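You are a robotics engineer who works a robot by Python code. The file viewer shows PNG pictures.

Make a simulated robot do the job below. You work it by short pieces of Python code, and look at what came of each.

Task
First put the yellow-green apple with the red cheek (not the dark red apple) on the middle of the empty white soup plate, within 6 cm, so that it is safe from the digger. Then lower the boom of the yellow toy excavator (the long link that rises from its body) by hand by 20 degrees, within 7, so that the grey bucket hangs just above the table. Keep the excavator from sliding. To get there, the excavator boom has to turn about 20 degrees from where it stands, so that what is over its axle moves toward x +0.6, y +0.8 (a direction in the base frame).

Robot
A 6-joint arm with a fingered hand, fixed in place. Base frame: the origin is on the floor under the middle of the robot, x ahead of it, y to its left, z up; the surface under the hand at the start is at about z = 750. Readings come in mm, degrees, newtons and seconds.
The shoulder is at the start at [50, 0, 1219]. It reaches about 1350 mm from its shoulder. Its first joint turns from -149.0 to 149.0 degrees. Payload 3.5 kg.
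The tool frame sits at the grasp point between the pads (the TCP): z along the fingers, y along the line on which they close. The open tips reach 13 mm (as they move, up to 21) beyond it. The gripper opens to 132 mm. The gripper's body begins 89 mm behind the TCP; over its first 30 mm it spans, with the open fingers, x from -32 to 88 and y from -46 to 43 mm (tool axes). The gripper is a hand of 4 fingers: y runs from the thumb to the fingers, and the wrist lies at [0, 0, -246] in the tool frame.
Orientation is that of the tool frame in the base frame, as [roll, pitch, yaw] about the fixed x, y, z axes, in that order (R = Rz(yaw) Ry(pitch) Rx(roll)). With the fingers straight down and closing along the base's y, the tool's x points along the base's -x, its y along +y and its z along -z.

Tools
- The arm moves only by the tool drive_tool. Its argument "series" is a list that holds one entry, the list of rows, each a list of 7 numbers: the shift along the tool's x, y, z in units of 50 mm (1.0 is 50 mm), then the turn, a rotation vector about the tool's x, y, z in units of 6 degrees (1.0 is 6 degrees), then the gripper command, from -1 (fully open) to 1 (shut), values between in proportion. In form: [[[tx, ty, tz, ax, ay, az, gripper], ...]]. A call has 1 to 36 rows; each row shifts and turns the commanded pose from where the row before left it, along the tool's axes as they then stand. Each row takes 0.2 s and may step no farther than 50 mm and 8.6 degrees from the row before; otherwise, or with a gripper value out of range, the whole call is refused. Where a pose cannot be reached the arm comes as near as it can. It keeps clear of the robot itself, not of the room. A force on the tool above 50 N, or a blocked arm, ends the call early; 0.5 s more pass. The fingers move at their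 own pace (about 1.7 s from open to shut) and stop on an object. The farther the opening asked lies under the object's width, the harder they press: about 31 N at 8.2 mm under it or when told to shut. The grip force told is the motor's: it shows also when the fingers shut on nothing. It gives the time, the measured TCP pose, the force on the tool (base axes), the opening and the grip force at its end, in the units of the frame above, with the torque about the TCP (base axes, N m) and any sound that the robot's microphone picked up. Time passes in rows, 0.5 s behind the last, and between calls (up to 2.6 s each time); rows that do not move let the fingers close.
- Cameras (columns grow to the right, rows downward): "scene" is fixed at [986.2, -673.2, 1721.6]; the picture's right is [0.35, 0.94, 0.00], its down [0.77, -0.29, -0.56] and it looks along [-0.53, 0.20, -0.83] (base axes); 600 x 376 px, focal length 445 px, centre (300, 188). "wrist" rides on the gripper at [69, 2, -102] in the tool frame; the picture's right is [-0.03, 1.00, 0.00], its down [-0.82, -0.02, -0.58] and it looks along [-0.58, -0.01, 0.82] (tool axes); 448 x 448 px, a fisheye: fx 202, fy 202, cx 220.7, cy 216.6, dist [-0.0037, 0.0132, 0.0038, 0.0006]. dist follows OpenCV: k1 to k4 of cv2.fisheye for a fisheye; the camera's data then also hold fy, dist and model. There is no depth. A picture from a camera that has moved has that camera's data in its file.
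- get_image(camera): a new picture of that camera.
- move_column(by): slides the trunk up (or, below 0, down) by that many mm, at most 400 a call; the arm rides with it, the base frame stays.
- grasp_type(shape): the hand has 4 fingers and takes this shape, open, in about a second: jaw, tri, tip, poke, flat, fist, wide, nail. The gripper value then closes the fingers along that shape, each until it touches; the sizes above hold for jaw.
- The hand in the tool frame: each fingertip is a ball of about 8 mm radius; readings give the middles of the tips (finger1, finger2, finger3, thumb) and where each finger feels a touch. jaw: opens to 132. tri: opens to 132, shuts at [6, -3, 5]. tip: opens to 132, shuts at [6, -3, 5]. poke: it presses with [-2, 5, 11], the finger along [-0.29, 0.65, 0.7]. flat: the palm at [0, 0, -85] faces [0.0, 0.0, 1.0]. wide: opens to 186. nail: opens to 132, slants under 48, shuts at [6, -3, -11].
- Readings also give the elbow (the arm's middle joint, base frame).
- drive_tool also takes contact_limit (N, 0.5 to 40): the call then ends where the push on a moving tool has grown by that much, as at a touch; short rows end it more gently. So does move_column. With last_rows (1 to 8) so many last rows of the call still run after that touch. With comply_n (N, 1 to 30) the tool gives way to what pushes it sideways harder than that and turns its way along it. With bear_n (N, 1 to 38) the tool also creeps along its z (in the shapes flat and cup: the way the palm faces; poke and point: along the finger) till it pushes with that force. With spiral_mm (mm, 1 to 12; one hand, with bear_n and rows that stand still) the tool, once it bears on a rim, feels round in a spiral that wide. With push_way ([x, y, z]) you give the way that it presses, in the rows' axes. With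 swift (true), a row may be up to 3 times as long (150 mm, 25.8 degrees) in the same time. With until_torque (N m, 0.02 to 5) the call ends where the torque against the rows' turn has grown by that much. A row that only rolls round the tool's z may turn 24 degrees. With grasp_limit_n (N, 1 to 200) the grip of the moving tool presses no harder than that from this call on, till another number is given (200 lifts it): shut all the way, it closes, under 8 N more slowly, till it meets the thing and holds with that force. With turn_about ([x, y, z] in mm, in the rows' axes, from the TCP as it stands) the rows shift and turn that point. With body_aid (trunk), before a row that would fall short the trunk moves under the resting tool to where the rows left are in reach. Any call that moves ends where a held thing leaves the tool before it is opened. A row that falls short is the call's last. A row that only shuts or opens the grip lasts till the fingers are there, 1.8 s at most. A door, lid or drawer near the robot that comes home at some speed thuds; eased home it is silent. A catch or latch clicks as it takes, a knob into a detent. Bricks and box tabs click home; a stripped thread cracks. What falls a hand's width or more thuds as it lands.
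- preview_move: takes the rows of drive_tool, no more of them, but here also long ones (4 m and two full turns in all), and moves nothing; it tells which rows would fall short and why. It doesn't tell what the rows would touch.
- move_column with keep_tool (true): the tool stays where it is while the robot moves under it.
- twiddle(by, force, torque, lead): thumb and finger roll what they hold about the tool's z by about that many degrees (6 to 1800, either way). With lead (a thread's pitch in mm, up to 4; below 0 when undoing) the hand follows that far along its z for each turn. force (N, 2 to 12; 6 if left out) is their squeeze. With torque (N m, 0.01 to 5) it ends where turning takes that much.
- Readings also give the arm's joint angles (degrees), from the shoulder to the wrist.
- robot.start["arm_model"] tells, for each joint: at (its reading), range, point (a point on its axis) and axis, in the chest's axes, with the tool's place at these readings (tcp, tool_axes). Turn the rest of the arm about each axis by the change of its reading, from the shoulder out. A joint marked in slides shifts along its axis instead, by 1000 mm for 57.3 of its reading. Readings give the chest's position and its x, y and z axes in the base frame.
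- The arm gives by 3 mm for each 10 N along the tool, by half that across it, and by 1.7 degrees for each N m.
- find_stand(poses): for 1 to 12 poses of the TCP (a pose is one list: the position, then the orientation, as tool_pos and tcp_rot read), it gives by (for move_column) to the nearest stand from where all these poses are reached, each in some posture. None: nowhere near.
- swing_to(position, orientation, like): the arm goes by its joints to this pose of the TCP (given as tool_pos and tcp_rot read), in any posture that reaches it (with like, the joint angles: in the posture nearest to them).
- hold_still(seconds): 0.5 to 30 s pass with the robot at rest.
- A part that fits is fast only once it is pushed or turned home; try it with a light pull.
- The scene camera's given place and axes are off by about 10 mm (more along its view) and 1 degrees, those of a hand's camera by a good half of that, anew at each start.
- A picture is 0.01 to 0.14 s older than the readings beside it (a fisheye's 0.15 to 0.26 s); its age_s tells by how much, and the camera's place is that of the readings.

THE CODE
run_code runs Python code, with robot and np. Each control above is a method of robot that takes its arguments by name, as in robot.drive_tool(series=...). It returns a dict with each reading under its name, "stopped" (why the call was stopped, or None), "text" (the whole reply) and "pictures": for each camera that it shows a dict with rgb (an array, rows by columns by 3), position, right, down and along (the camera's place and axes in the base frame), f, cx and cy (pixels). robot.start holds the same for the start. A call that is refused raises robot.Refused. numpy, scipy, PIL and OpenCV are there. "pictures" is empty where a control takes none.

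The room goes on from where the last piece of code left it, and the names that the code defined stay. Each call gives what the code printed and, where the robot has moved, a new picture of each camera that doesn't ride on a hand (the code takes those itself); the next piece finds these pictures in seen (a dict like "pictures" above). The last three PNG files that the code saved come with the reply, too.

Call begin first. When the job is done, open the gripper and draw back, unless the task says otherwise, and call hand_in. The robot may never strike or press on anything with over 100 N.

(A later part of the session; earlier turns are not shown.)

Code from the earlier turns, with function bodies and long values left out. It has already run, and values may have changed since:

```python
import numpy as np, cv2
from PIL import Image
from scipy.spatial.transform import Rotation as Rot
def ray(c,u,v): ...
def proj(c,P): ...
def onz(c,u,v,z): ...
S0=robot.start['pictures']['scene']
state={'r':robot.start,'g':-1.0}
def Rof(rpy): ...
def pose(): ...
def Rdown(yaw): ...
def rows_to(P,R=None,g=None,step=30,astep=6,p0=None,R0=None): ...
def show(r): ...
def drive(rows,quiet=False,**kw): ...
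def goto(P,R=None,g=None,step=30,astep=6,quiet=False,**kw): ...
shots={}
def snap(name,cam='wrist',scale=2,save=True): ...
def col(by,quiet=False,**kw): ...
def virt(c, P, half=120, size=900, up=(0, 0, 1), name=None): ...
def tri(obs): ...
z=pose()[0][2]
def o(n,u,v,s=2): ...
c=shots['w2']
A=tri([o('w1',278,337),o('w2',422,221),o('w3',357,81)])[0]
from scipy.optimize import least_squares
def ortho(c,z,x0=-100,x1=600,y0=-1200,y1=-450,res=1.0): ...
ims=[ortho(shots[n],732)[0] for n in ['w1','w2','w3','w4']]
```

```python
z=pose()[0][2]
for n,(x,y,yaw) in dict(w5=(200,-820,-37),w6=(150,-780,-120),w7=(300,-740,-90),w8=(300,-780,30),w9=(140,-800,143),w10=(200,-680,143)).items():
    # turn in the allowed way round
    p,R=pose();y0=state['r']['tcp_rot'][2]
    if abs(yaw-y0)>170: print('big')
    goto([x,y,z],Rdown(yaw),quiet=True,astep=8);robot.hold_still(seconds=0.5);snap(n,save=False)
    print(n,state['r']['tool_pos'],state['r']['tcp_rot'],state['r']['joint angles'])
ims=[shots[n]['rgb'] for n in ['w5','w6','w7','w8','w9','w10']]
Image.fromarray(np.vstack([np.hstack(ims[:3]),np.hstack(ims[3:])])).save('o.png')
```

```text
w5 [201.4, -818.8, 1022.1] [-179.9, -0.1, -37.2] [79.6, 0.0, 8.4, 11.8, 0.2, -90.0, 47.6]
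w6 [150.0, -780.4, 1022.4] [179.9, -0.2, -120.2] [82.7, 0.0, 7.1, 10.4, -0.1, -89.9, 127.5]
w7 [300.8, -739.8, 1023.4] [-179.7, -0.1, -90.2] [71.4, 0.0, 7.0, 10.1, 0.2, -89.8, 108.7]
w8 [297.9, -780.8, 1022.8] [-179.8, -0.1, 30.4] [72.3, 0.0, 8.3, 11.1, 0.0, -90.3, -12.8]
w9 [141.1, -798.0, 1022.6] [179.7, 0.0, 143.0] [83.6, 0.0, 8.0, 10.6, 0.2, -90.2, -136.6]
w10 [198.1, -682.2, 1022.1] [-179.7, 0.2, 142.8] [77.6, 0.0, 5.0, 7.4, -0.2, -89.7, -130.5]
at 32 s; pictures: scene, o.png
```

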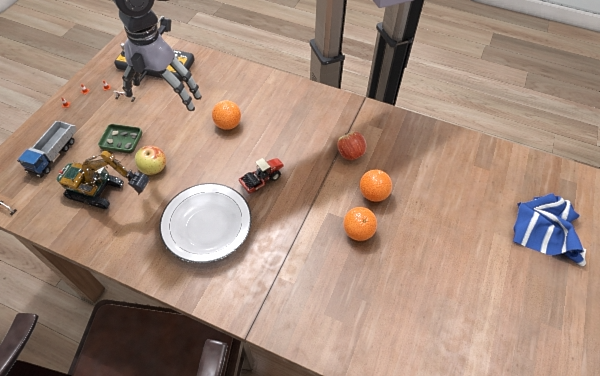

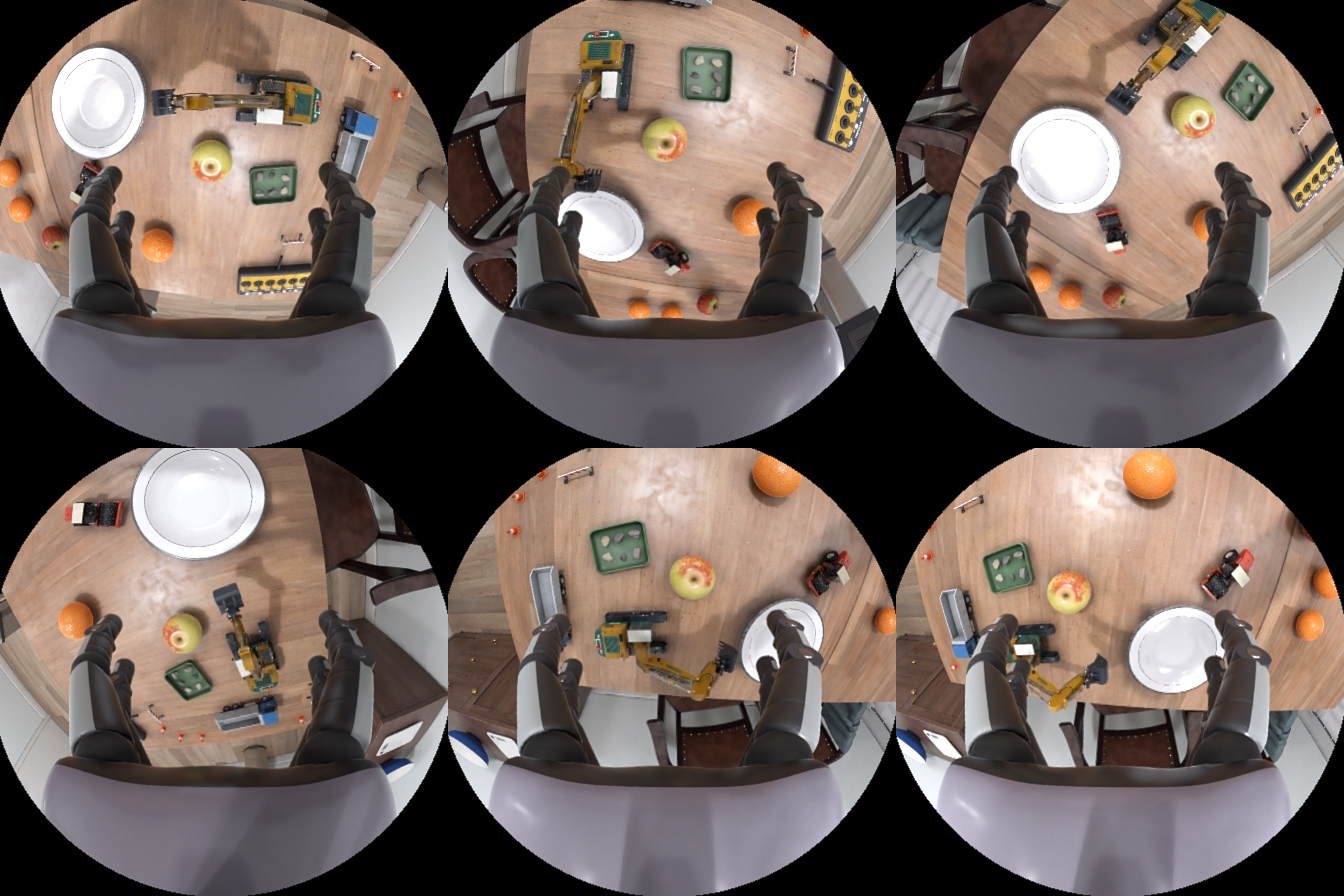

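```python
names=['w%d'%i for i in range(1,11)]
# mask of hand in wrist picture
st=np.stack([shots[n]['rgb'].astype(float) for n in names])
mask=np.zeros((448,448),np.uint8)
cv2.circle(mask,(224,224),225,255,-1)
cv2.fillPoly(mask,[np.array([[60,305],[62,215],[80,172],[112,158],[128,172],[140,215],[140,275],[155,310],[285,310],[305,270],[303,210],[315,160],[335,155],[362,175],[380,215],[378,305],[448,320],[448,448],[0,448],[0,320]])],0)
mask=cv2.erode(mask,np.ones((5,5),np.uint8))
sift=cv2.SIFT_create(contrastThreshold=0.01)
F={}
for n in names:
    img,m=ortho(shots[n],740,x0=-300,x1=650,y0=-1250,y1=-350,res=1.25)
    mk=cv2.remap(mask,m[...,0],m[...,1],cv2.INTER_NEAREST)
    kp,de=sift.detectAndCompute(cv2.cvtColor(img,cv2.COLOR_RGB2GRAY),mk)
    pt=np.array([k.pt for k in kp],np.float32)
    uv=cv2.remap(m,pt[:,0][None],pt[:,1][None],cv2.INTER_LINEAR)[0]
    F[n]=(pt,de,uv)
bf=cv2.BFMatcher();M=[]
for i,a in enumerate(names):
    for j,b in enumerate(names):
        if j<=i: continue
        for m1,m2 in bf.knnMatch(F[a][1],F[b][1],k=2):
            if m1.distance<0.72*m2.distance and np.linalg.norm(F[a][0][m1.queryIdx]-F[b][0][m1.trainIdx])<30:
                M.append((i,j,*F[a][2][m1.queryIdx],*F[b][2][m1.trainIdx]))
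M=np.array(M);print(len(M))
def camray(c,uv):
    x=(uv[:,0]-c['cx'])/c['f'];y=(uv[:,1]-c['cy'])/c['fy'];td=np.hypot(x,y);t=td.copy();k=c['dist']
    for i in range(20): t=td/(1+k[0]*t**2+k[1]*t**4+k[2]*t**6+k[3]*t**8)
    s=np.sin(t)/td
    return np.stack([x*s,y*s,np.cos(t)],-1)
I=M[:,0].astype(int);J=M[:,1].astype(int)
ra=camray(shots['w1'],M[:,2:4]);rb=camray(shots['w1'],M[:,4:6])
Rs=np.array([np.stack([shots[n]['right'],shots[n]['down'],shots[n]['along']],1) for n in names]);Ps=np.array([shots[n]['position'] for n in names])
def solve_pts(x):
    dR=Rot.from_rotvec(np.radians(x[:3])).as_matrix();dt=x[3:6]
    e=x[6:].reshape(-1,6)
    R=Rot.from_rotvec(np.radians(e[:,:3])).as_matrix()@Rs@dR;P=Ps+Rs@dt+e[:,3:]
    da=np.einsum('nij,nj->ni',R[I],ra);db=np.einsum('nij,nj->ni',R[J],rb)
    nrm=np.cross(da,db);nn=np.linalg.norm(nrm,axis=1);w=P[J]-P[I]
    dist=(w*nrm).sum(1)/nn
    ta=(np.cross(w,db)*nrm).sum(1)/nn**2;tb=(np.cross(w,da)*nrm).sum(1)/nn**2
    X=(P[I]+da*ta[:,None]+P[J]+db*tb[:,None])/2
    return dist/np.maximum(np.abs(ta+tb)/2,100)*202,X
def res(x):
    d,X=solve_pts(x);e=x[6:].reshape(-1,6)
    d=np.sign(d)*np.sqrt(2*np.log1p((d/0.5)**2/2)*1.0)
    return np.concatenate([d,x[:3]/0.6,x[3:6]/5,(e[:,:3]/0.15).ravel(),(e[:,3:]/0.7).ravel()])
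s=least_squares(res,np.zeros(66))
np.set_printoptions(precision=2,suppress=True)
print(s.x[:6]);print(s.x[6:].reshape(-1,6))
d,X=solve_pts(s.x);print(np.median(np.abs(solve_pts(s.x*0)[0])),np.median(np.abs(d)))
g=np.abs(d)<0.7
print(np.histogram(X[g,2],bins=np.arange(700,800,4)))
```

```text
1821
[-0.3   0.23 -0.61  0.43  2.05  1.48]
[[ 0.02 -0.07 -0.05  0.09 -0.44  0.1 ]
 [ 0.04 -0.07  0.01  0.88  0.71  0.57]
 [ 0.06 -0.03  0.06 -0.7  -0.35 -0.35]
 [-0.05 -0.03 -0.02  0.22  0.25  0.18]
 [ 0.04  0.04 -0.08  0.62 -0.06 -0.66]
 [ 0.   -0.02 -0.08 -0.51  0.03  0.2 ]
 [ 0.05 -0.11 -0.07  0.17  0.73  0.16]
 [-0.09  0.05  0.07 -0.17 -0.74 -0.58]
 [-0.05  0.01  0.1  -0.05  0.11  0.8 ]
 [-0.04  0.1   0.09 -0.56 -0.24 -0.43]]
1.2946945233467104 0.22797933068034393
(array([  1,   4,   3,   5,   5,   9,  13,  25, 130, 518, 207, 102, 123,
        79,  33,  28,  21,  19,  11,   7,   6,  11,   9,  34]), array([700, 704, 708, 712, 716, 720, 724, 728, 732, 736, 740, 744, 748,
       752, 756, 760, 764, 768, 772, 776, 780, 784, 788, 792, 796]))
at 32 s; pictures: none, as the robot has not moved
```

```python
cal=s.x[:6].copy()
raw={n:dict(shots[n]) for n in names}
def fix(c,e=None):
    c=dict(c);R=np.stack([c['right'],c['down'],c['along']],1)
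    P=c['position']+R@cal[3:6];R=R@Rot.from_rotvec(np.radians(cal[:3])).as_matrix()
    if e is not None: R=Rot.from_rotvec(np.radians(e[:3])).as_matrix()@R;P=P+e[3:]
    c.update(position=P,right=R[:,0],down=R[:,1],along=R[:,2]);return c
for i,n in enumerate(names): shots[n]=fix(raw[n],s.x[6:].reshape(-1,6)[i])
def snap(name,cam='wrist',scale=2,save=True):
    c=robot.get_image(camera=cam)['pictures'][cam]
    if cam=='wrist': raw[name]=c;c=fix(c)
    shots[name]=c
    if save:
        im=Image.fromarray(c['rgb']);im.resize((im.width*scale,im.height*scale),Image.LANCZOS).save(name+'.png')
    return c
obs=[o('w1',278,337),o('w2',422,221),o('w3',357,81),o('w5',211,161,1),o('w6',665-448,139,1),o('w7',1193-896,117,1),o('w8',182,632-448,1),o('w9',692-448,578-448,1),o('w10',1069-896,592-448,1)]
A,e=tri(obs);print(A,e)
def circ(C,r,n=60):
    t=np.linspace(0,2*np.pi,n);return np.array(C)+r*np.stack([np.cos(t),np.sin(t),0*t],-1)
tiles=[]
for n in ['w2','w3','w5','w6','w7','w8','w9','w10']:
    v=virt(shots[n],A,60,360,up=(0,1,0.01));im=v['rgb'].copy()
    cv2.circle(im,(180,180),int(39*3),(0,0,255),1);cv2.circle(im,(180,180),2,(0,0,255),-1);tiles.append(im)
Image.fromarray(np.vstack([np.hstack(tiles[:4]),np.hstack(tiles[4:])])).save('a.png')
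ims=[ortho(shots[n],762,250,570,-830,-510,0.7)[0] for n in ['w1','w2','w5','w7','w8','w4']]
Image.fromarray(np.vstack([np.hstack(ims[:3]),np.hstack(ims[3:])])).save('b.png')
```

```text
[ 165.83 -767.37  768.47] [1.4, 0.6, 0.2, 1.1, 1.0, 1.3, 1.0, 1.5, 0.4]
at 32 s; pictures: a.png, b.png
```

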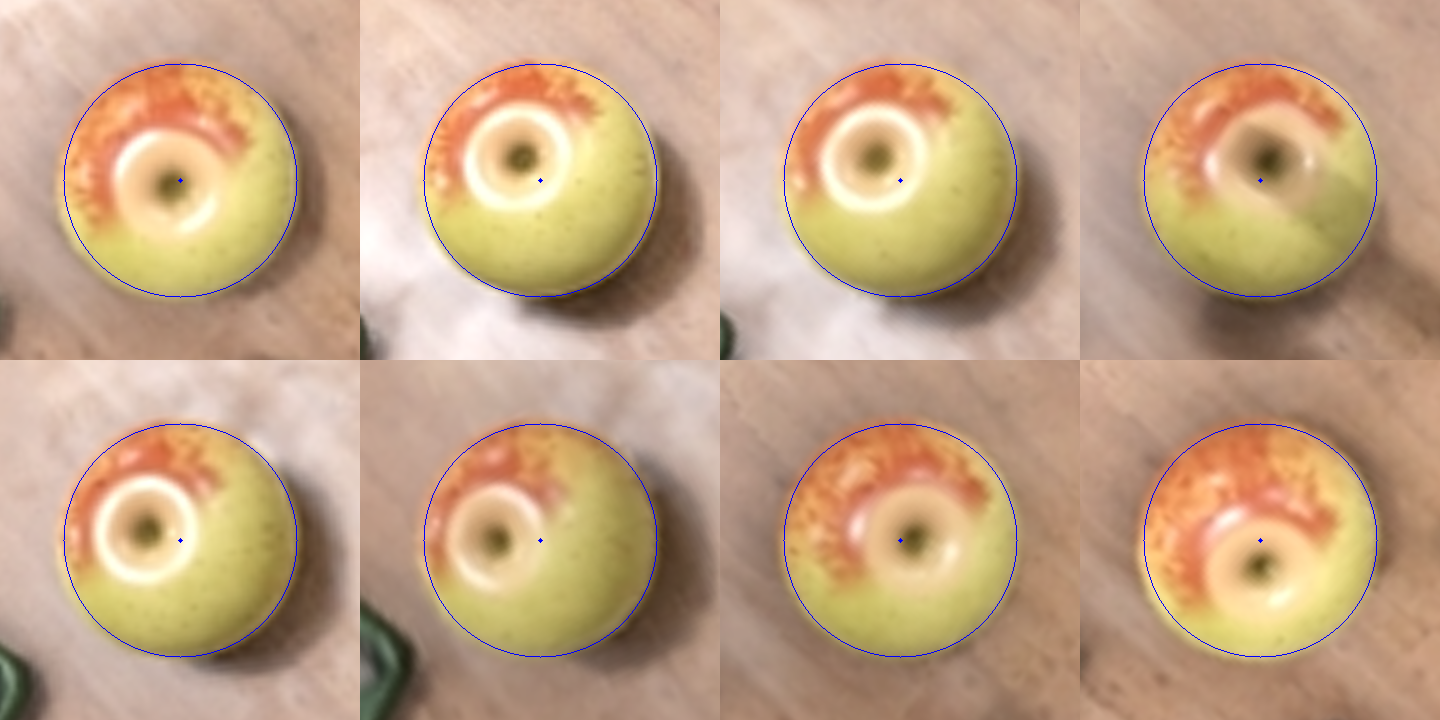

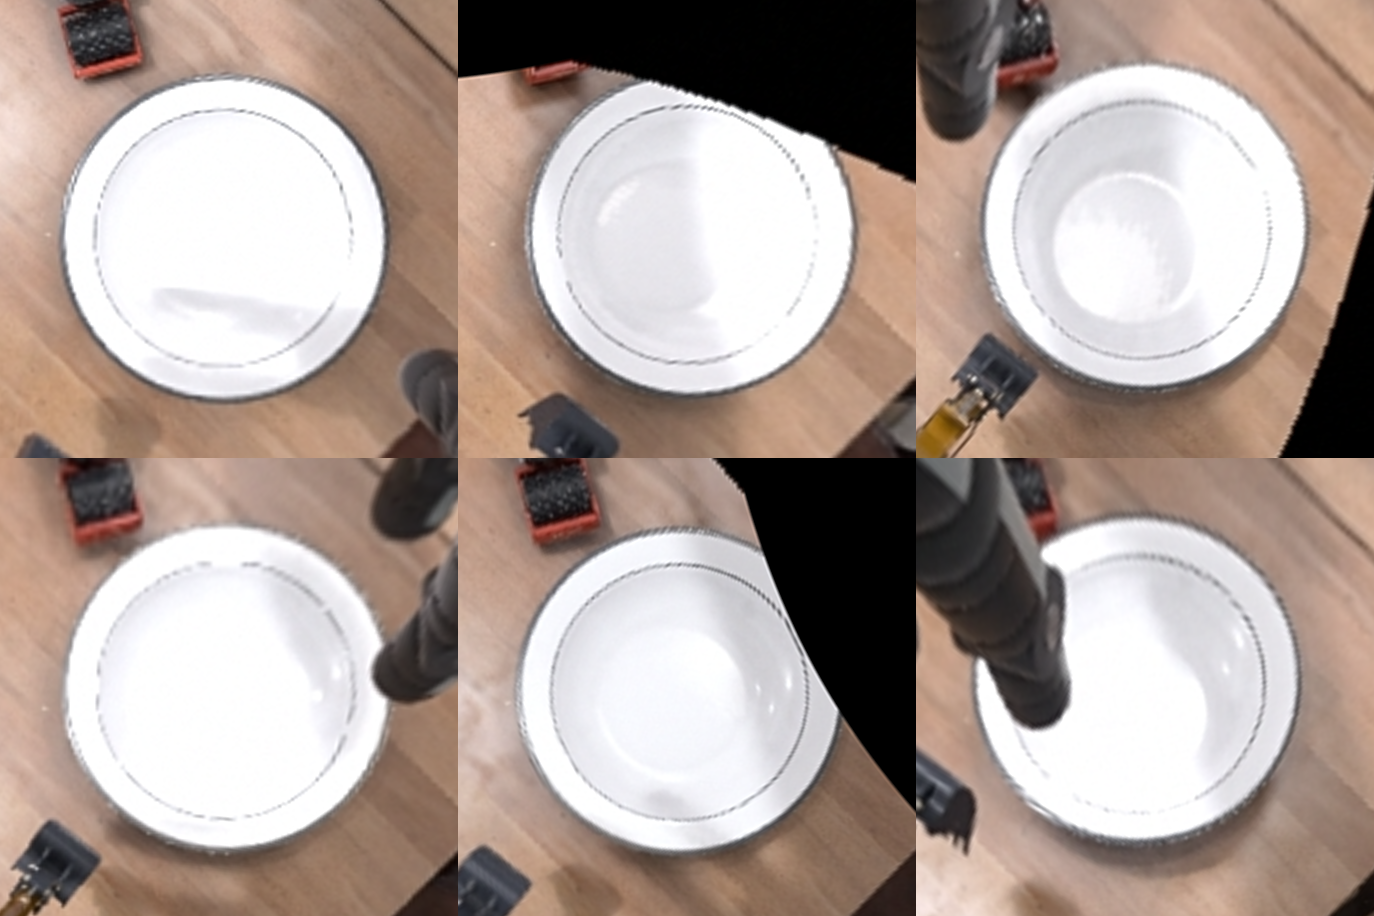

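```python
A=np.array([165.5,-767,768.5])
z=pose()[0][2]
goto([A[0],A[1],z],Rdown(85),g=-0.72)
goto([A[0],A[1],pose()[0][2]],Rdown(85),quiet=True)
col(870-pose()[0][2],contact_limit=4)
c=snap('w11')
print(state['r']['fingertips'])
```

```text
{'stopped': None, 'tool_pos': [168.1, -764.6, 1021.7], 'tcp_rot': [-179.9, -0.3, 85.0], 'ft_force': [0.1, -0.5, 0.4], 'moment': [0.01, -0.01, 0.0], 'finger_gap': 111.7, 'finger_force': 0.1, 'joint angles': [81.3, 0.0, 7.3, 9.6, -0.1, -90.2, -76.3], 'trunk travel left (down, up)': [-934.0, 36.0]}
  >> joints allow a turn about the tool's z of: [240.0, -90.0]
{'stopped': None, 'tool_pos': [165.8, -766.6, 869.8], 'tcp_rot': [-179.9, 0.0, 85.2], 'ft_force': [-0.2, 0.3, 0.4], 'moment': [-0.02, 0.0, -0.02], 'finger_gap': 111.7, 'finger_force': 0.1, 'joint angles': [81.5, 0.0, 7.4, 9.6, -0.1, -90.1, -76.6], 'trunk travel left (down, up)': [-782.0, 188.0]}
[[17.8, 65.4, 4.7], [-17.8, 64.6, 5.0], [-17.8, -64.9, 5.4], [17.7, -65.1, 5.0]]
at 45 s; pictures: scene, w11.png
```

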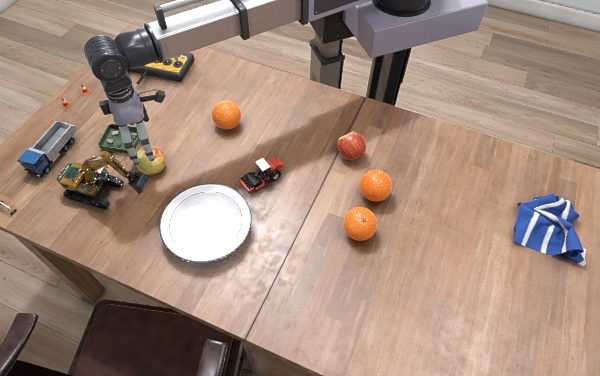

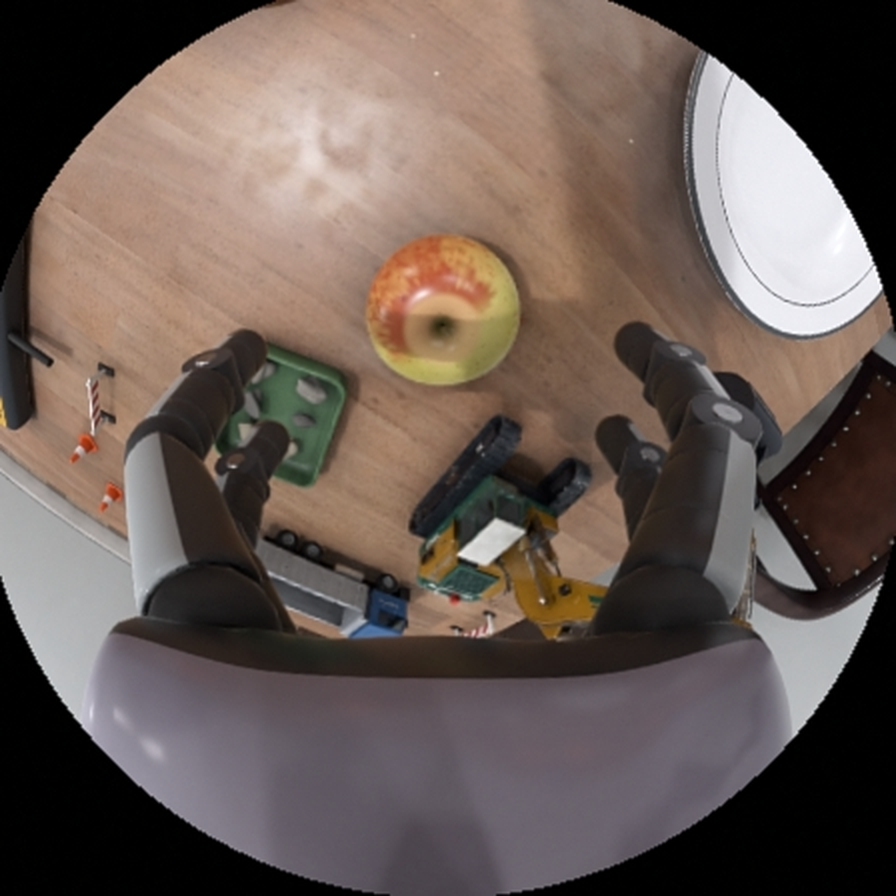

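```python
print(tri([o('w11',443,310),o('w5',211,161,1),o('w7',1193-896,117,1),o('w8',182,632-448,1),o('w9',692-448,578-448,1)]))
col(815-pose()[0][2],contact_limit=3)
c=snap('w12')
snap('s12','scene',save=False);Image.fromarray(shots['s12']['rgb']).crop((40,60,240,240)).resize((1000,900),Image.LANCZOS).save('a.png')
```

```text
(array([ 166.09, -767.07,  769.71]), [0.3, 1.2, 0.8, 1.2, 1.2])
{'stopped': None, 'tool_pos': [165.0, -767.1, 816.5], 'tcp_rot': [-179.9, 0.0, 85.2], 'ft_force': [-0.4, -0.4, 0.7], 'moment': [0.04, 0.02, -0.02], 'finger_gap': 111.7, 'finger_force': 0.0, 'joint angles': [81.5, 0.0, 7.4, 9.6, -0.1, -90.1, -76.6], 'trunk travel left (down, up)': [-727.0, 243.0]}
at 49 s; pictures: scene, w12.png, a.png
```

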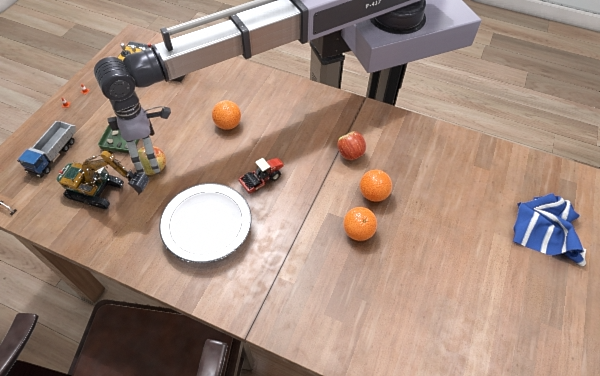

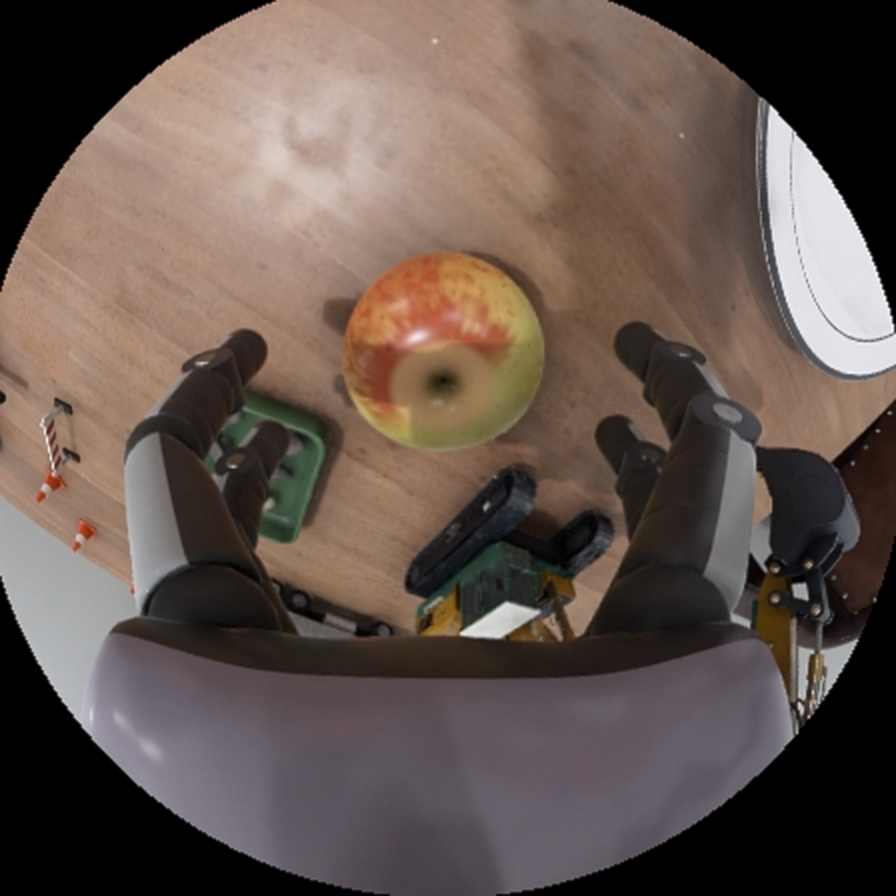

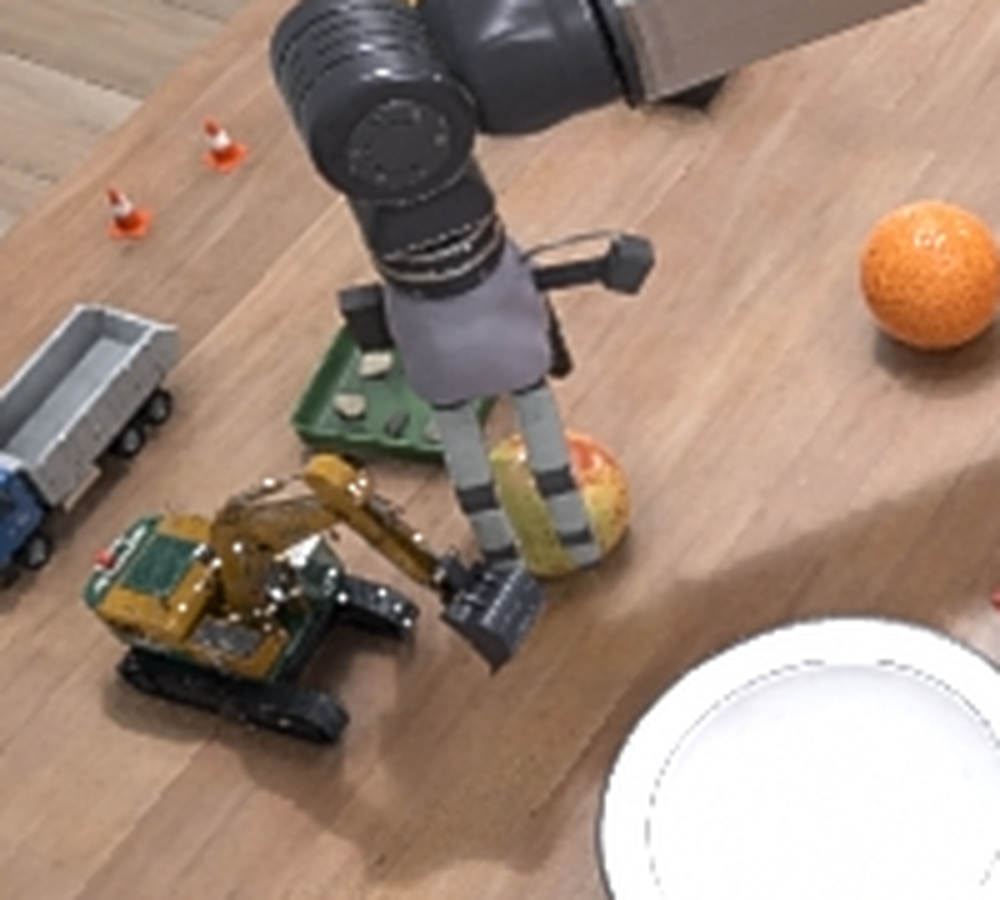

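```python
r=col(770-pose()[0][2],contact_limit=3)
c=snap('w13')
if not r['stopped']:
    r=drive([[0,0,0,0,0,0,-0.35]]*2+[[0,0,0,0,0,0,0.2]]*6,grasp_limit_n=14)
    print(r['text'])
    snap('w14')
```

```text
{'stopped': None, 'tool_pos': [163.7, -767.0, 770.0], 'tcp_rot': [-179.9, 0.0, 85.2], 'ft_force': [-0.9, -0.7, 0.0], 'moment': [-0.02, 0.0, 0.05], 'finger_gap': 111.7, 'finger_force': 0.1, 'joint angles': [81.5, 0.0, 7.4, 9.6, -0.1, -90.1, -76.7], 'trunk travel left (down, up)': [-681.0, 289.0]}
{'stopped': None, 'tool_pos': [163.8, -767.0, 770.0], 'tcp_rot': [-179.9, 0.0, 85.2], 'ft_force': [-0.1, 0.5, 0.7], 'moment': [0.03, -0.01, 0.03], 'finger_gap': 42.4, 'finger_force': 1.0, 'joint angles': [81.5, 0.0, 7.4, 9.6, -0.1, -90.2, -76.7], 'trunk travel left (down, up)': [-681.0, 289.0]}
  >> mean force: [0.08, -0.05, -0.05]
  >> touch: [-, [-15.7, 29.8, -4.0], -, [15.3, -31.2, -17.3]]
  >> joints allow a turn about the tool's z of: [240.0, -90.0]
clock: 55.9
tool_pos: [163.8, -767.0, 770.0]
tcp_rot: [-179.9, 0.0, 85.2]
ft_force: [-0.1, 0.5, 0.7]
mean force: [0.08, -0.05, -0.05]
moment: [0.03, -0.01, 0.03]
finger_gap: 42.4
finger_force: 1.0
shape: jaw
fingertips: [[17.6, 28.0, 5.0], [-17.9, 29.8, 4.4], [-17.6, -27.9, 6.0], [19.6, -30.9, 5.6]]
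touch: [-, [-15.7, 29.8, -4.0], -, [15.3, -31.2, -17.3]]
joint angles: [81.5, 0.0, 7.4, 9.6, -0.1, -90.2, -76.7]
elbow: [147.7, -667.2, 1015.6]
joints allow a turn about the tool's z of: [240.0, -90.0]
trunk travel left (down, up): [-681.0, 289.0]
chest position: [0.4, 0.4, 1016.6]
chest axes: [[1.0, 0.0, 0.0], [0.0, 1.0, 0.0001], [0.0, -0.0001, 1.0]]
at 56 s; pictures: scene, w13.png, w14.png
```

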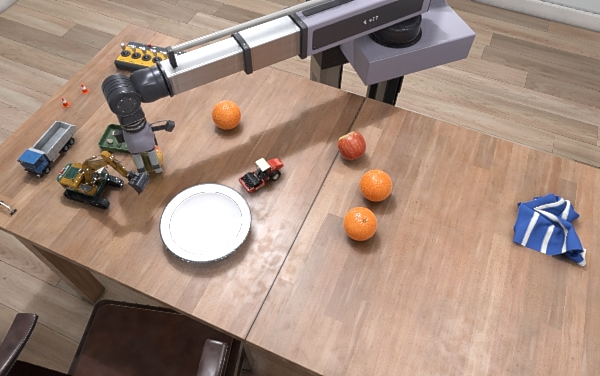

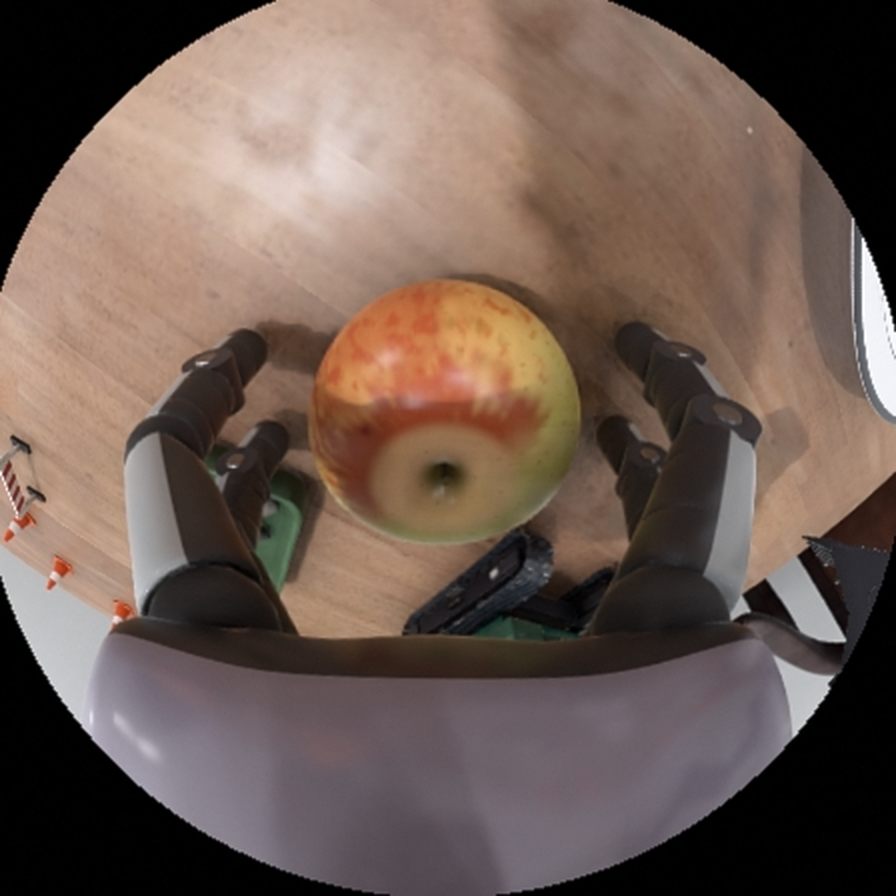

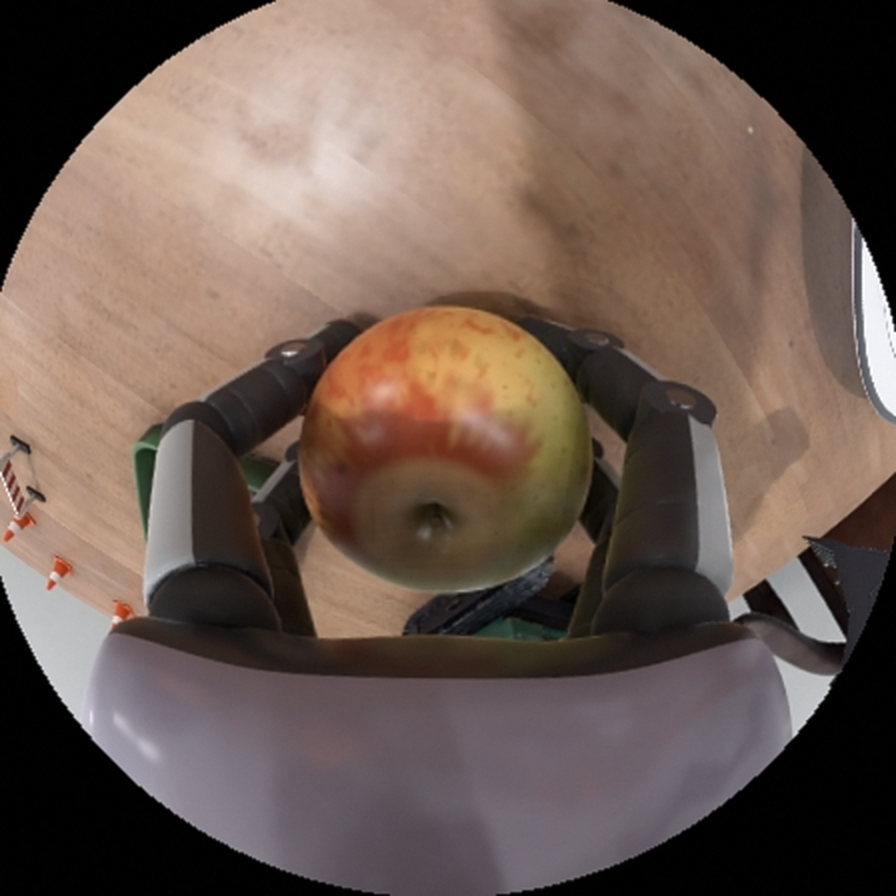

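```python
def ball(n,pts,r=40):
    D=np.array([ray(*o(n,*p)) for p in pts])
    a=np.linalg.lstsq(D,np.ones(len(D)),rcond=None)[0];ct=1/np.linalg.norm(a);a*=ct
    return shots[n]['position']+a*r/np.sqrt(1-ct**2)
print(ball('w12',[(343,355),(545,352),(444,252),(444,450)]))
print(ball('w13',[(309,415),(581,412),(445,279),(445,544)]))
print(ball('w14',[(299,455),(592,452),(446,306),(446,592)]))
r=robot.hold_still(seconds=1.5);print(r['text']);state['r']=r
snap('w15')
```

```text
[ 166.4  -766.23  769.13]
[ 166.59 -767.2   770.09]
[ 166.32 -771.35  783.4 ]
clock: 57.4
tool_pos: [163.8, -767.1, 770.0]
tcp_rot: [-179.9, 0.0, 85.2]
ft_force: [-0.3, 0.3, 0.2]
mean force: [-0.05, 0.2, 0.12]
moment: [0.0, -0.02, 0.0]
finger_gap: 44.9
finger_force: 0.8
shape: jaw
fingertips: [[18.6, 28.8, 5.2], [-17.9, 29.8, 4.4], [-18.1, -29.0, 4.7], [19.0, -30.5, 4.2]]
touch: [-, [-16.0, 28.8, -3.7], -, [15.2, -32.0, -18.6]]
joint angles: [81.5, 0.0, 7.4, 9.6, -0.1, -90.2, -76.7]
elbow: [147.7, -667.2, 1015.6]
trunk travel left (down, up): [-681.0, 289.0]
chest position: [0.4, 0.4, 1016.6]
chest axes: [[1.0, 0.0, 0.0], [0.0, 1.0, 0.0001], [0.0, -0.0001, 1.0]]
at 57 s; pictures: scene, w15.png
```

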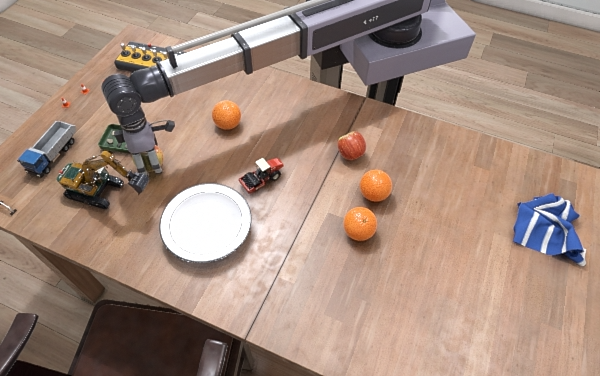

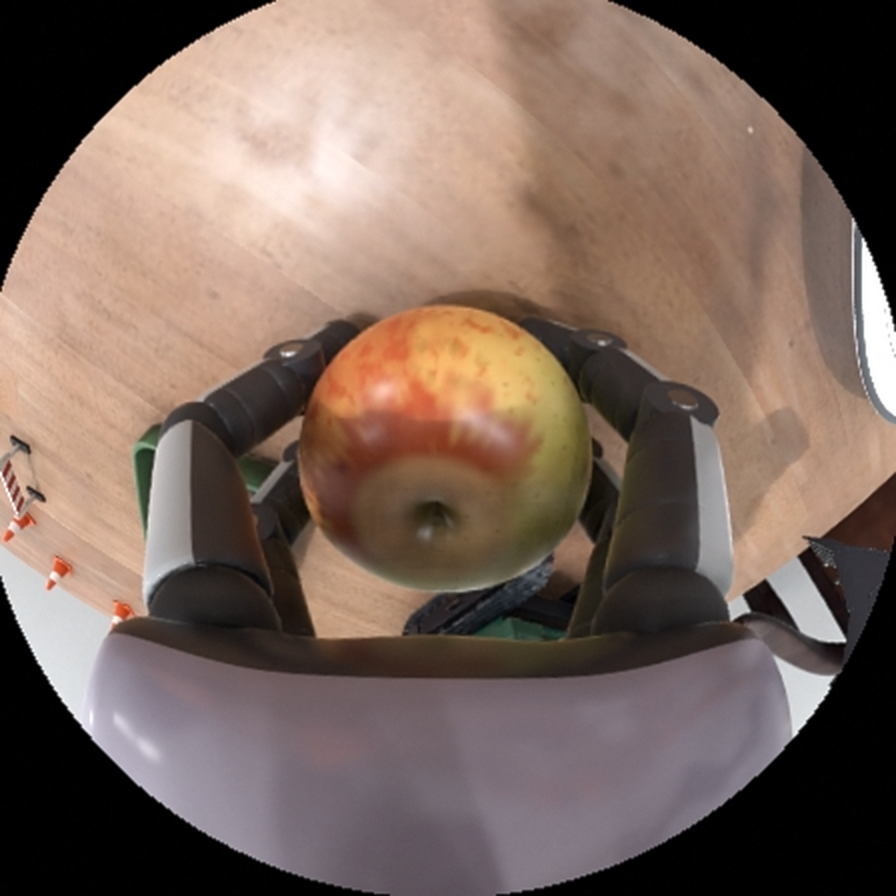

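```python
r=drive([[0,0,0,0,0,0,0.32]]*5,grasp_limit_n=14)
print(r['fingertips'])
r=col(20,contact_limit=6)
r=robot.hold_still(seconds=1.0);state['r']=r;show(r)
snap('w16')
```

```text
{'stopped': None, 'tool_pos': [163.7, -767.0, 770.0], 'tcp_rot': [-179.9, 0.0, 85.2], 'ft_force': [-0.5, 0.1, -2.3], 'moment': [-0.01, -0.01, 0.03], 'finger_gap': 46.0, 'finger_force': 0.1, 'joint angles': [81.5, 0.0, 7.4, 9.6, -0.1, -90.2, -76.7], 'trunk travel left (down, up)': [-681.0, 289.0]}
  >> mean force: [-0.09, 0.01, -1.91]
  >> touch: [-, [-15.2, 30.0, -4.1], -, [14.9, -32.2, -16.4]]
  >> joints allow a turn about the tool's z of: [240.0, -90.0]
[[18.6, 28.8, 5.2], [-17.9, 29.8, 4.4], [-18.1, -29.0, 4.7], [19.0, -30.5, 4.2]]
{'stopped': None, 'tool_pos': [163.8, -768.0, 787.6], 'tcp_rot': [-179.9, 0.0, 85.2], 'ft_force': [0.0, 0.1, -1.6], 'moment': [0.01, 0.0, -0.01], 'finger_gap': 44.8, 'finger_force': 0.0, 'joint angles': [81.5, 0.0, 7.4, 9.6, -0.1, -90.2, -76.7], 'trunk travel left (down, up)': [-701.0, 269.0]}
  >> touch: [[16.4, 25.6, -1.9], [-16.4, 29.9, -3.8], [-16.0, -25.1, -1.2], [14.6, -32.2, -16.6]]
{'stopped': None, 'tool_pos': [163.8, -768.0, 787.6], 'tcp_rot': [-179.9, 0.0, 85.2], 'ft_force': [0.4, 0.6, -2.5], 'moment': [0.01, 0.0, 0.0], 'finger_gap': 45.3, 'finger_force': 0.1, 'joint angles': [81.5, 0.0, 7.4, 9.6, -0.1, -90.2, -76.7], 'trunk travel left (down, up)': [-701.0, 269.0]}
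  >> mean force: [-0.1, 0.02, -1.85]
  >> touch: [-, [-16.7, 29.6, -3.5], [-15.7, -24.7, -1.6], [15.2, -31.6, -16.8]]
at 62 s; pictures: scene, w16.png
```

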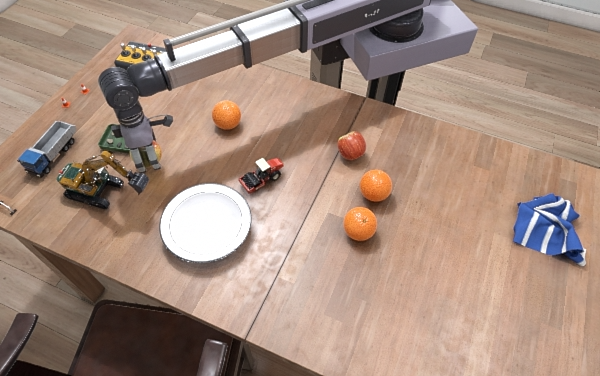

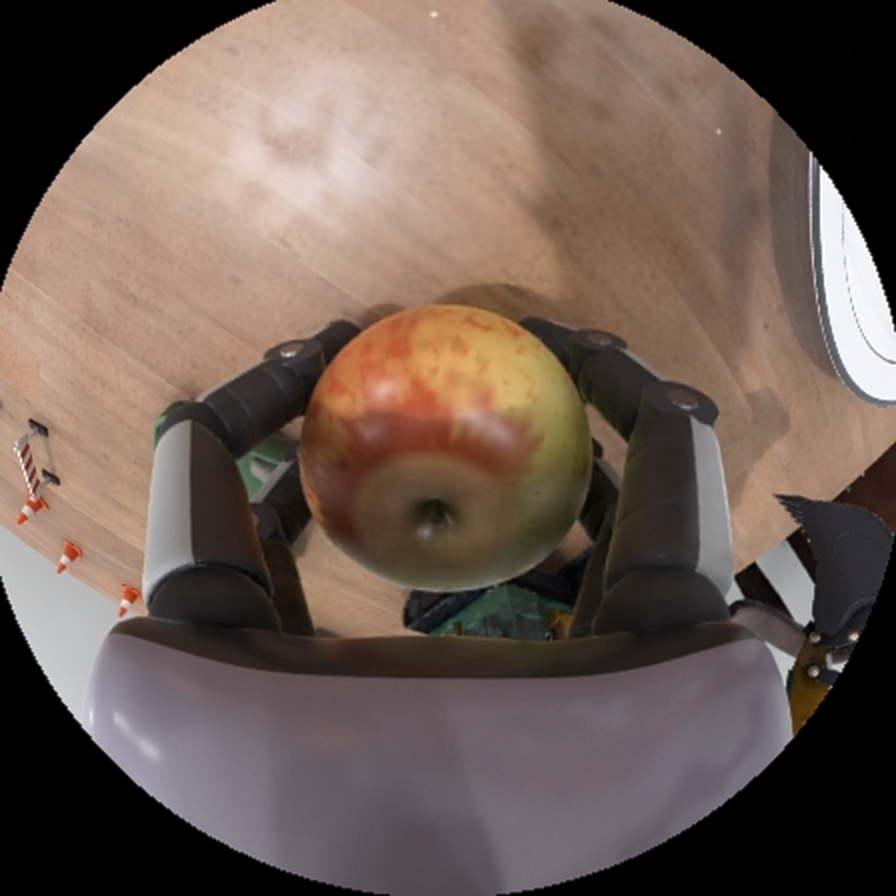

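```python
col(32,contact_limit=6)
z=pose()[0][2]
def smooth(P,R=None,vmax=12):
    rows=rows_to(P,R,step=1e9,astep=1e9);tot=np.array(rows[0]);L=np.linalg.norm(tot[:3])*50
    n=max(4,int(np.ceil(L/vmax*1.5)));t=np.linspace(0,1,n+1);w=np.diff(3*t**2-2*t**3)
    return [[*(map(float,tot[:3]*k)),0,0,0,state['g']] for k in w]
drive(smooth([195,-675,z]))
z=pose()[0][2]
drive(smooth([402,-670,z],vmax=14))
snap('w17')
```

```text
{'stopped': None, 'tool_pos': [163.9, -766.3, 820.6], 'tcp_rot': [-179.9, 0.0, 85.2], 'ft_force': [-0.2, -0.3, -2.9], 'moment': [-0.02, -0.01, 0.03], 'finger_gap': 45.8, 'finger_force': 0.1, 'joint angles': [81.5, 0.0, 7.4, 9.6, -0.1, -90.2, -76.6], 'trunk travel left (down, up)': [-733.0, 237.0]}
  >> touch: [[15.7, 26.1, -2.2], [-15.9, 30.2, -4.0], [-15.6, -25.2, -0.8], [14.7, -31.8, -17.4]]
{'stopped': None, 'tool_pos': [196.5, -674.9, 823.0], 'tcp_rot': [-179.9, 0.0, 85.2], 'ft_force': [-0.6, 0.5, -2.3], 'moment': [0.0, 0.0, -0.02], 'finger_gap': 44.1, 'finger_force': 0.0, 'joint angles': [77.8, 0.0, 5.0, 7.1, -0.1, -90.2, -72.9], 'trunk travel left (down, up)': [-733.0, 237.0]}
  >> touch: [[15.9, 25.5, -2.1], [-15.6, 30.2, -4.4], [-15.9, -24.8, -1.2], [14.9, -32.3, -16.8]]
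  >> joints allow a turn about the tool's z of: [240.0, -100.0]
{'stopped': None, 'tool_pos': [401.6, -670.4, 821.6], 'tcp_rot': [-179.8, 0.0, 85.2], 'ft_force': [-0.7, 0.2, -0.8], 'moment': [0.02, 0.02, 0.02], 'finger_gap': 44.2, 'finger_force': 0.1, 'joint angles': [62.4, 0.0, 7.0, 9.0, -0.1, -90.2, -57.5], 'trunk travel left (down, up)': [-733.0, 237.0]}
  >> touch: [[15.7, 26.2, -0.2], [-16.0, 29.6, -4.3], [-16.3, -24.5, -1.9], [15.3, -31.5, -16.9]]
  >> joints allow a turn about the tool's z of: [230.0, -110.0]
at 73 s; pictures: scene, w17.png
```

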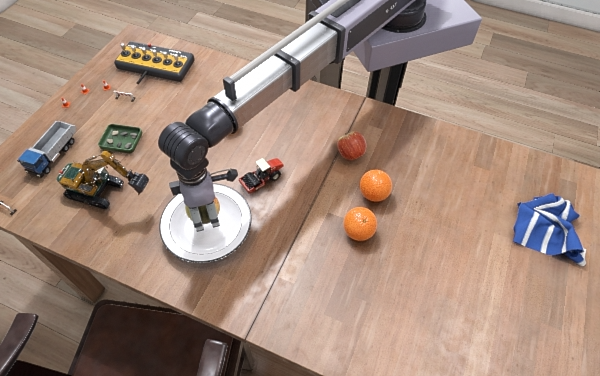

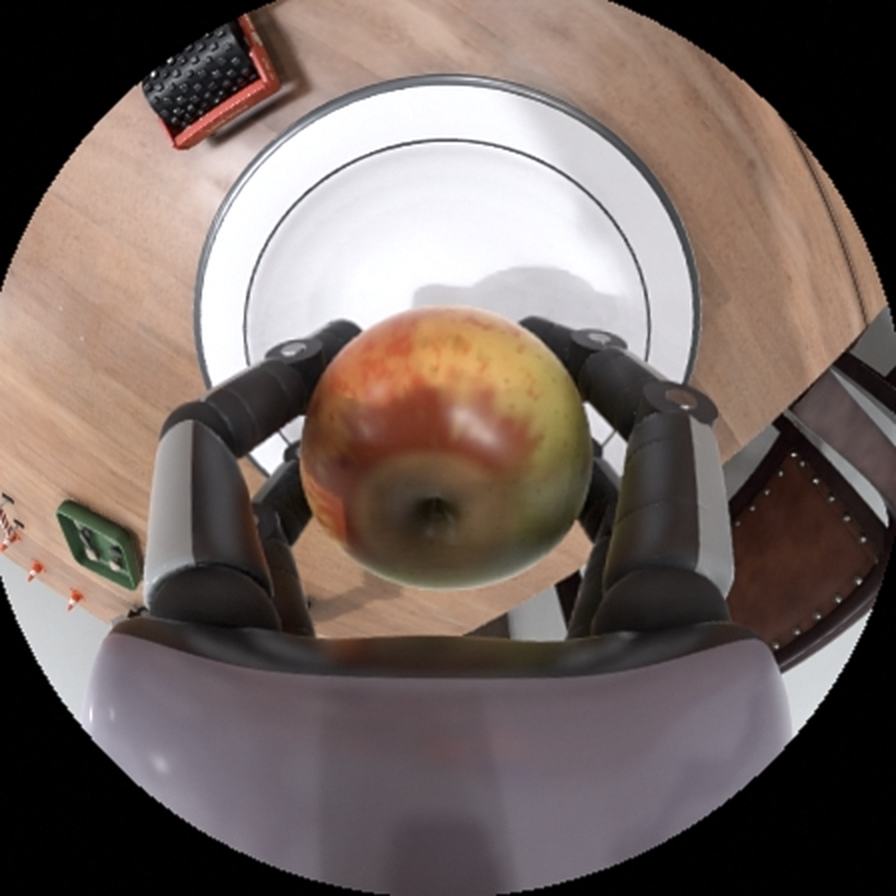

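```python
col(780-pose()[0][2],contact_limit=3)
for i in range(9):
    r=col(-3,quiet=True,contact_limit=2.5)
    h=robot.hold_still(seconds=0.7);state['r']=h
    print(h['tool_pos'],h['mean force'],h.get('touch'))
    if h['mean force'][2]>-1.0 or r['stopped']: break
snap('w18')
```

```text
{'stopped': None, 'tool_pos': [401.7, -670.0, 779.6], 'tcp_rot': [-179.9, 0.0, 85.2], 'ft_force': [0.3, 0.4, -1.3], 'moment': [-0.01, 0.05, 0.0], 'finger_gap': 46.0, 'finger_force': 0.0, 'joint angles': [62.4, 0.0, 7.0, 8.9, 0.0, -90.2, -57.6], 'trunk travel left (down, up)': [-691.0, 279.0]}
  >> touch: [-, [-15.4, 29.3, -4.3], [-15.4, -25.7, -0.8], [14.5, -32.1, -16.0]]
[401.7, -671.5, 776.6] [0.26, -0.14, -1.98] [[16.7, 25.5, -1.1], [-17.1, 29.7, -4.3], [-16.1, -24.8, -1.2], [15.5, -31.9, -16.0]]
[402.1, -671.3, 775.0] [0.28, 0.2, -1.82] [[15.4, 26.2, -1.0], [-16.4, 29.9, -4.4], [-16.5, -25.1, -1.2], [15.4, -32.3, -16.4]]
[400.3, -671.2, 771.6] [-0.15, -0.04, -1.86] [[16.2, 26.2, -1.2], [-15.7, 29.8, -4.3], [-16.0, -25.5, -0.6], [16.2, -32.4, -16.0]]
{'stopped': 'the force on the tool changed by as much as was asked; the commanded pose is now the measured one', 'tool_pos': [401.5, -671.4, 771.8], 'tcp_rot': [179.9, -0.1, 85.2], 'ft_force': [0.5, 0.6, -0.4], 'moment': [0.02, -0.05, -0.01], 'finger_gap': 44.0, 'finger_force': 0.0, 'joint angles': [62.4, 0.0, 7.0, 8.9, 0.1, -90.0, -57.6], 'trunk travel left (down, up)': [-682.0, 288.0]}
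  >> touch: [[16.2, 26.8, 3.8], [-17.5, 30.2, 3.5], [-14.7, -24.4, -0.9], [14.7, -32.1, -15.9]]
  >> stopped: the force on the tool changed by as much as was asked; the commanded pose is now the measured one
[401.7, -671.4, 771.8] [0.34, -0.01, 0.97] [[16.1, 26.8, 6.7], [-18.0, 29.6, 5.8], [-16.0, -23.8, -1.4], [15.2, -32.4, -16.2]]
at 82 s; pictures: scene, w18.png
```

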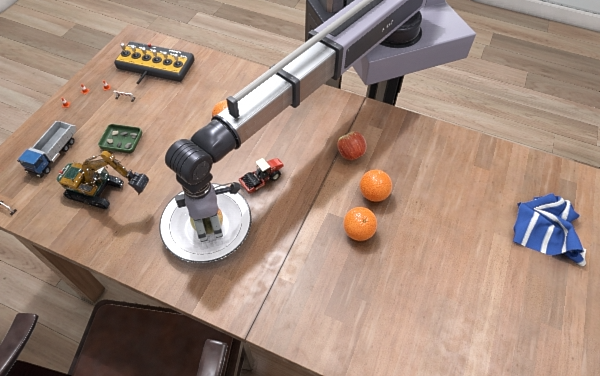

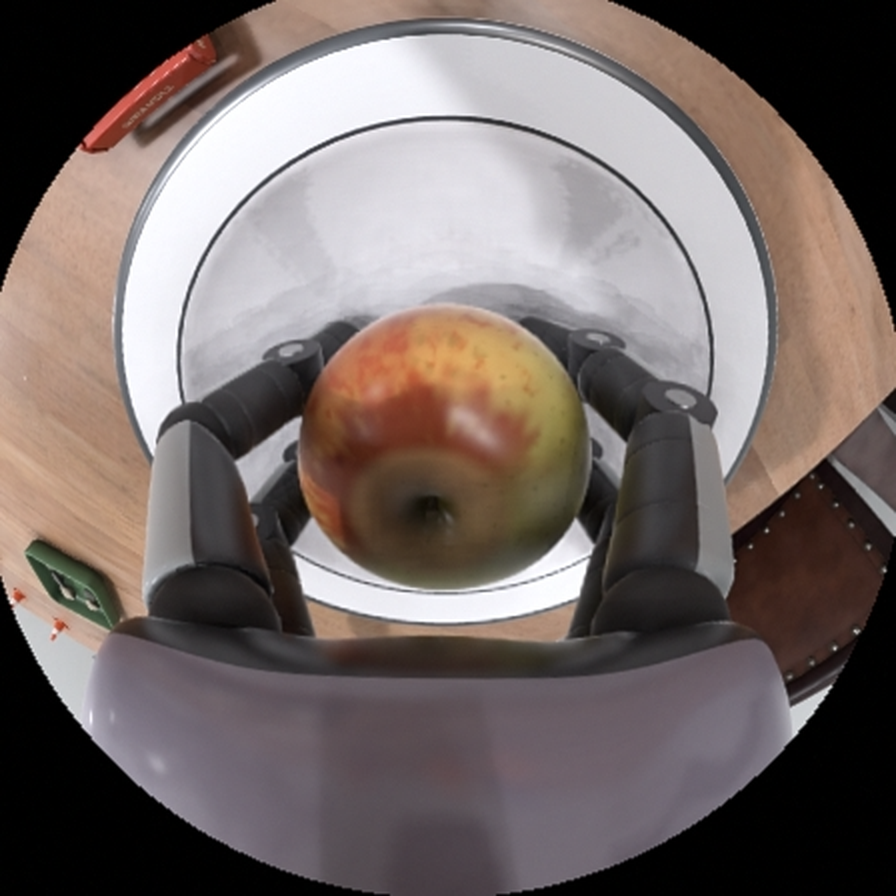

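```python
col(2.5)
for g in [0.2,0.1,0.0,-0.1]:
    g0=state['g']
    r=drive([[0,0,0,0,0,0,float(x)] for x in np.linspace(g0,g,4)[1:]]+[[0,0,0,0,0,0,g]]*2,quiet=True)
    print(g,r['tool_pos'],r['finger_gap'],r.get('mean force'),r.get('touch'),[l for l in r['text'].split('\n') if 'sound' in l or 'hear' in l])
snap('w19')
```

```text
{'stopped': None, 'tool_pos': [401.6, -670.8, 773.1], 'tcp_rot': [-180.0, 0.0, 85.2], 'ft_force': [0.9, 0.7, -1.9], 'moment': [-0.02, -0.01, -0.01], 'finger_gap': 44.2, 'finger_force': 0.0, 'joint angles': [62.4, 0.0, 7.0, 9.0, 0.0, -90.2, -57.5], 'trunk travel left (down, up)': [-685.0, 285.0]}
  >> touch: [[15.7, 24.3, -2.1], [-15.5, 29.2, -3.2], [-15.9, -26.9, -3.6], [15.0, -31.8, -16.0]]
0.2 [401.6, -670.8, 773.1] 54.0 [0.05, -0.32, -1.74] [[15.3, 30.2, -1.1], [-15.7, 30.1, 0.9], [-15.4, -30.8, -1.8], [16.0, -32.0, -9.1]] []
0.1 [401.5, -670.8, 773.1] 60.5 [0.12, -0.21, -0.91] [None, [-15.9, 32.8, 0.9], None, None] []
0.0 [401.5, -670.7, 773.2] 65.3 [0.05, -0.08, -0.6] None []
-0.1 [401.5, -670.7, 773.2] 70.9 [-0.07, -0.03, -0.06] None []
at 88 s; pictures: scene, w19.png
```

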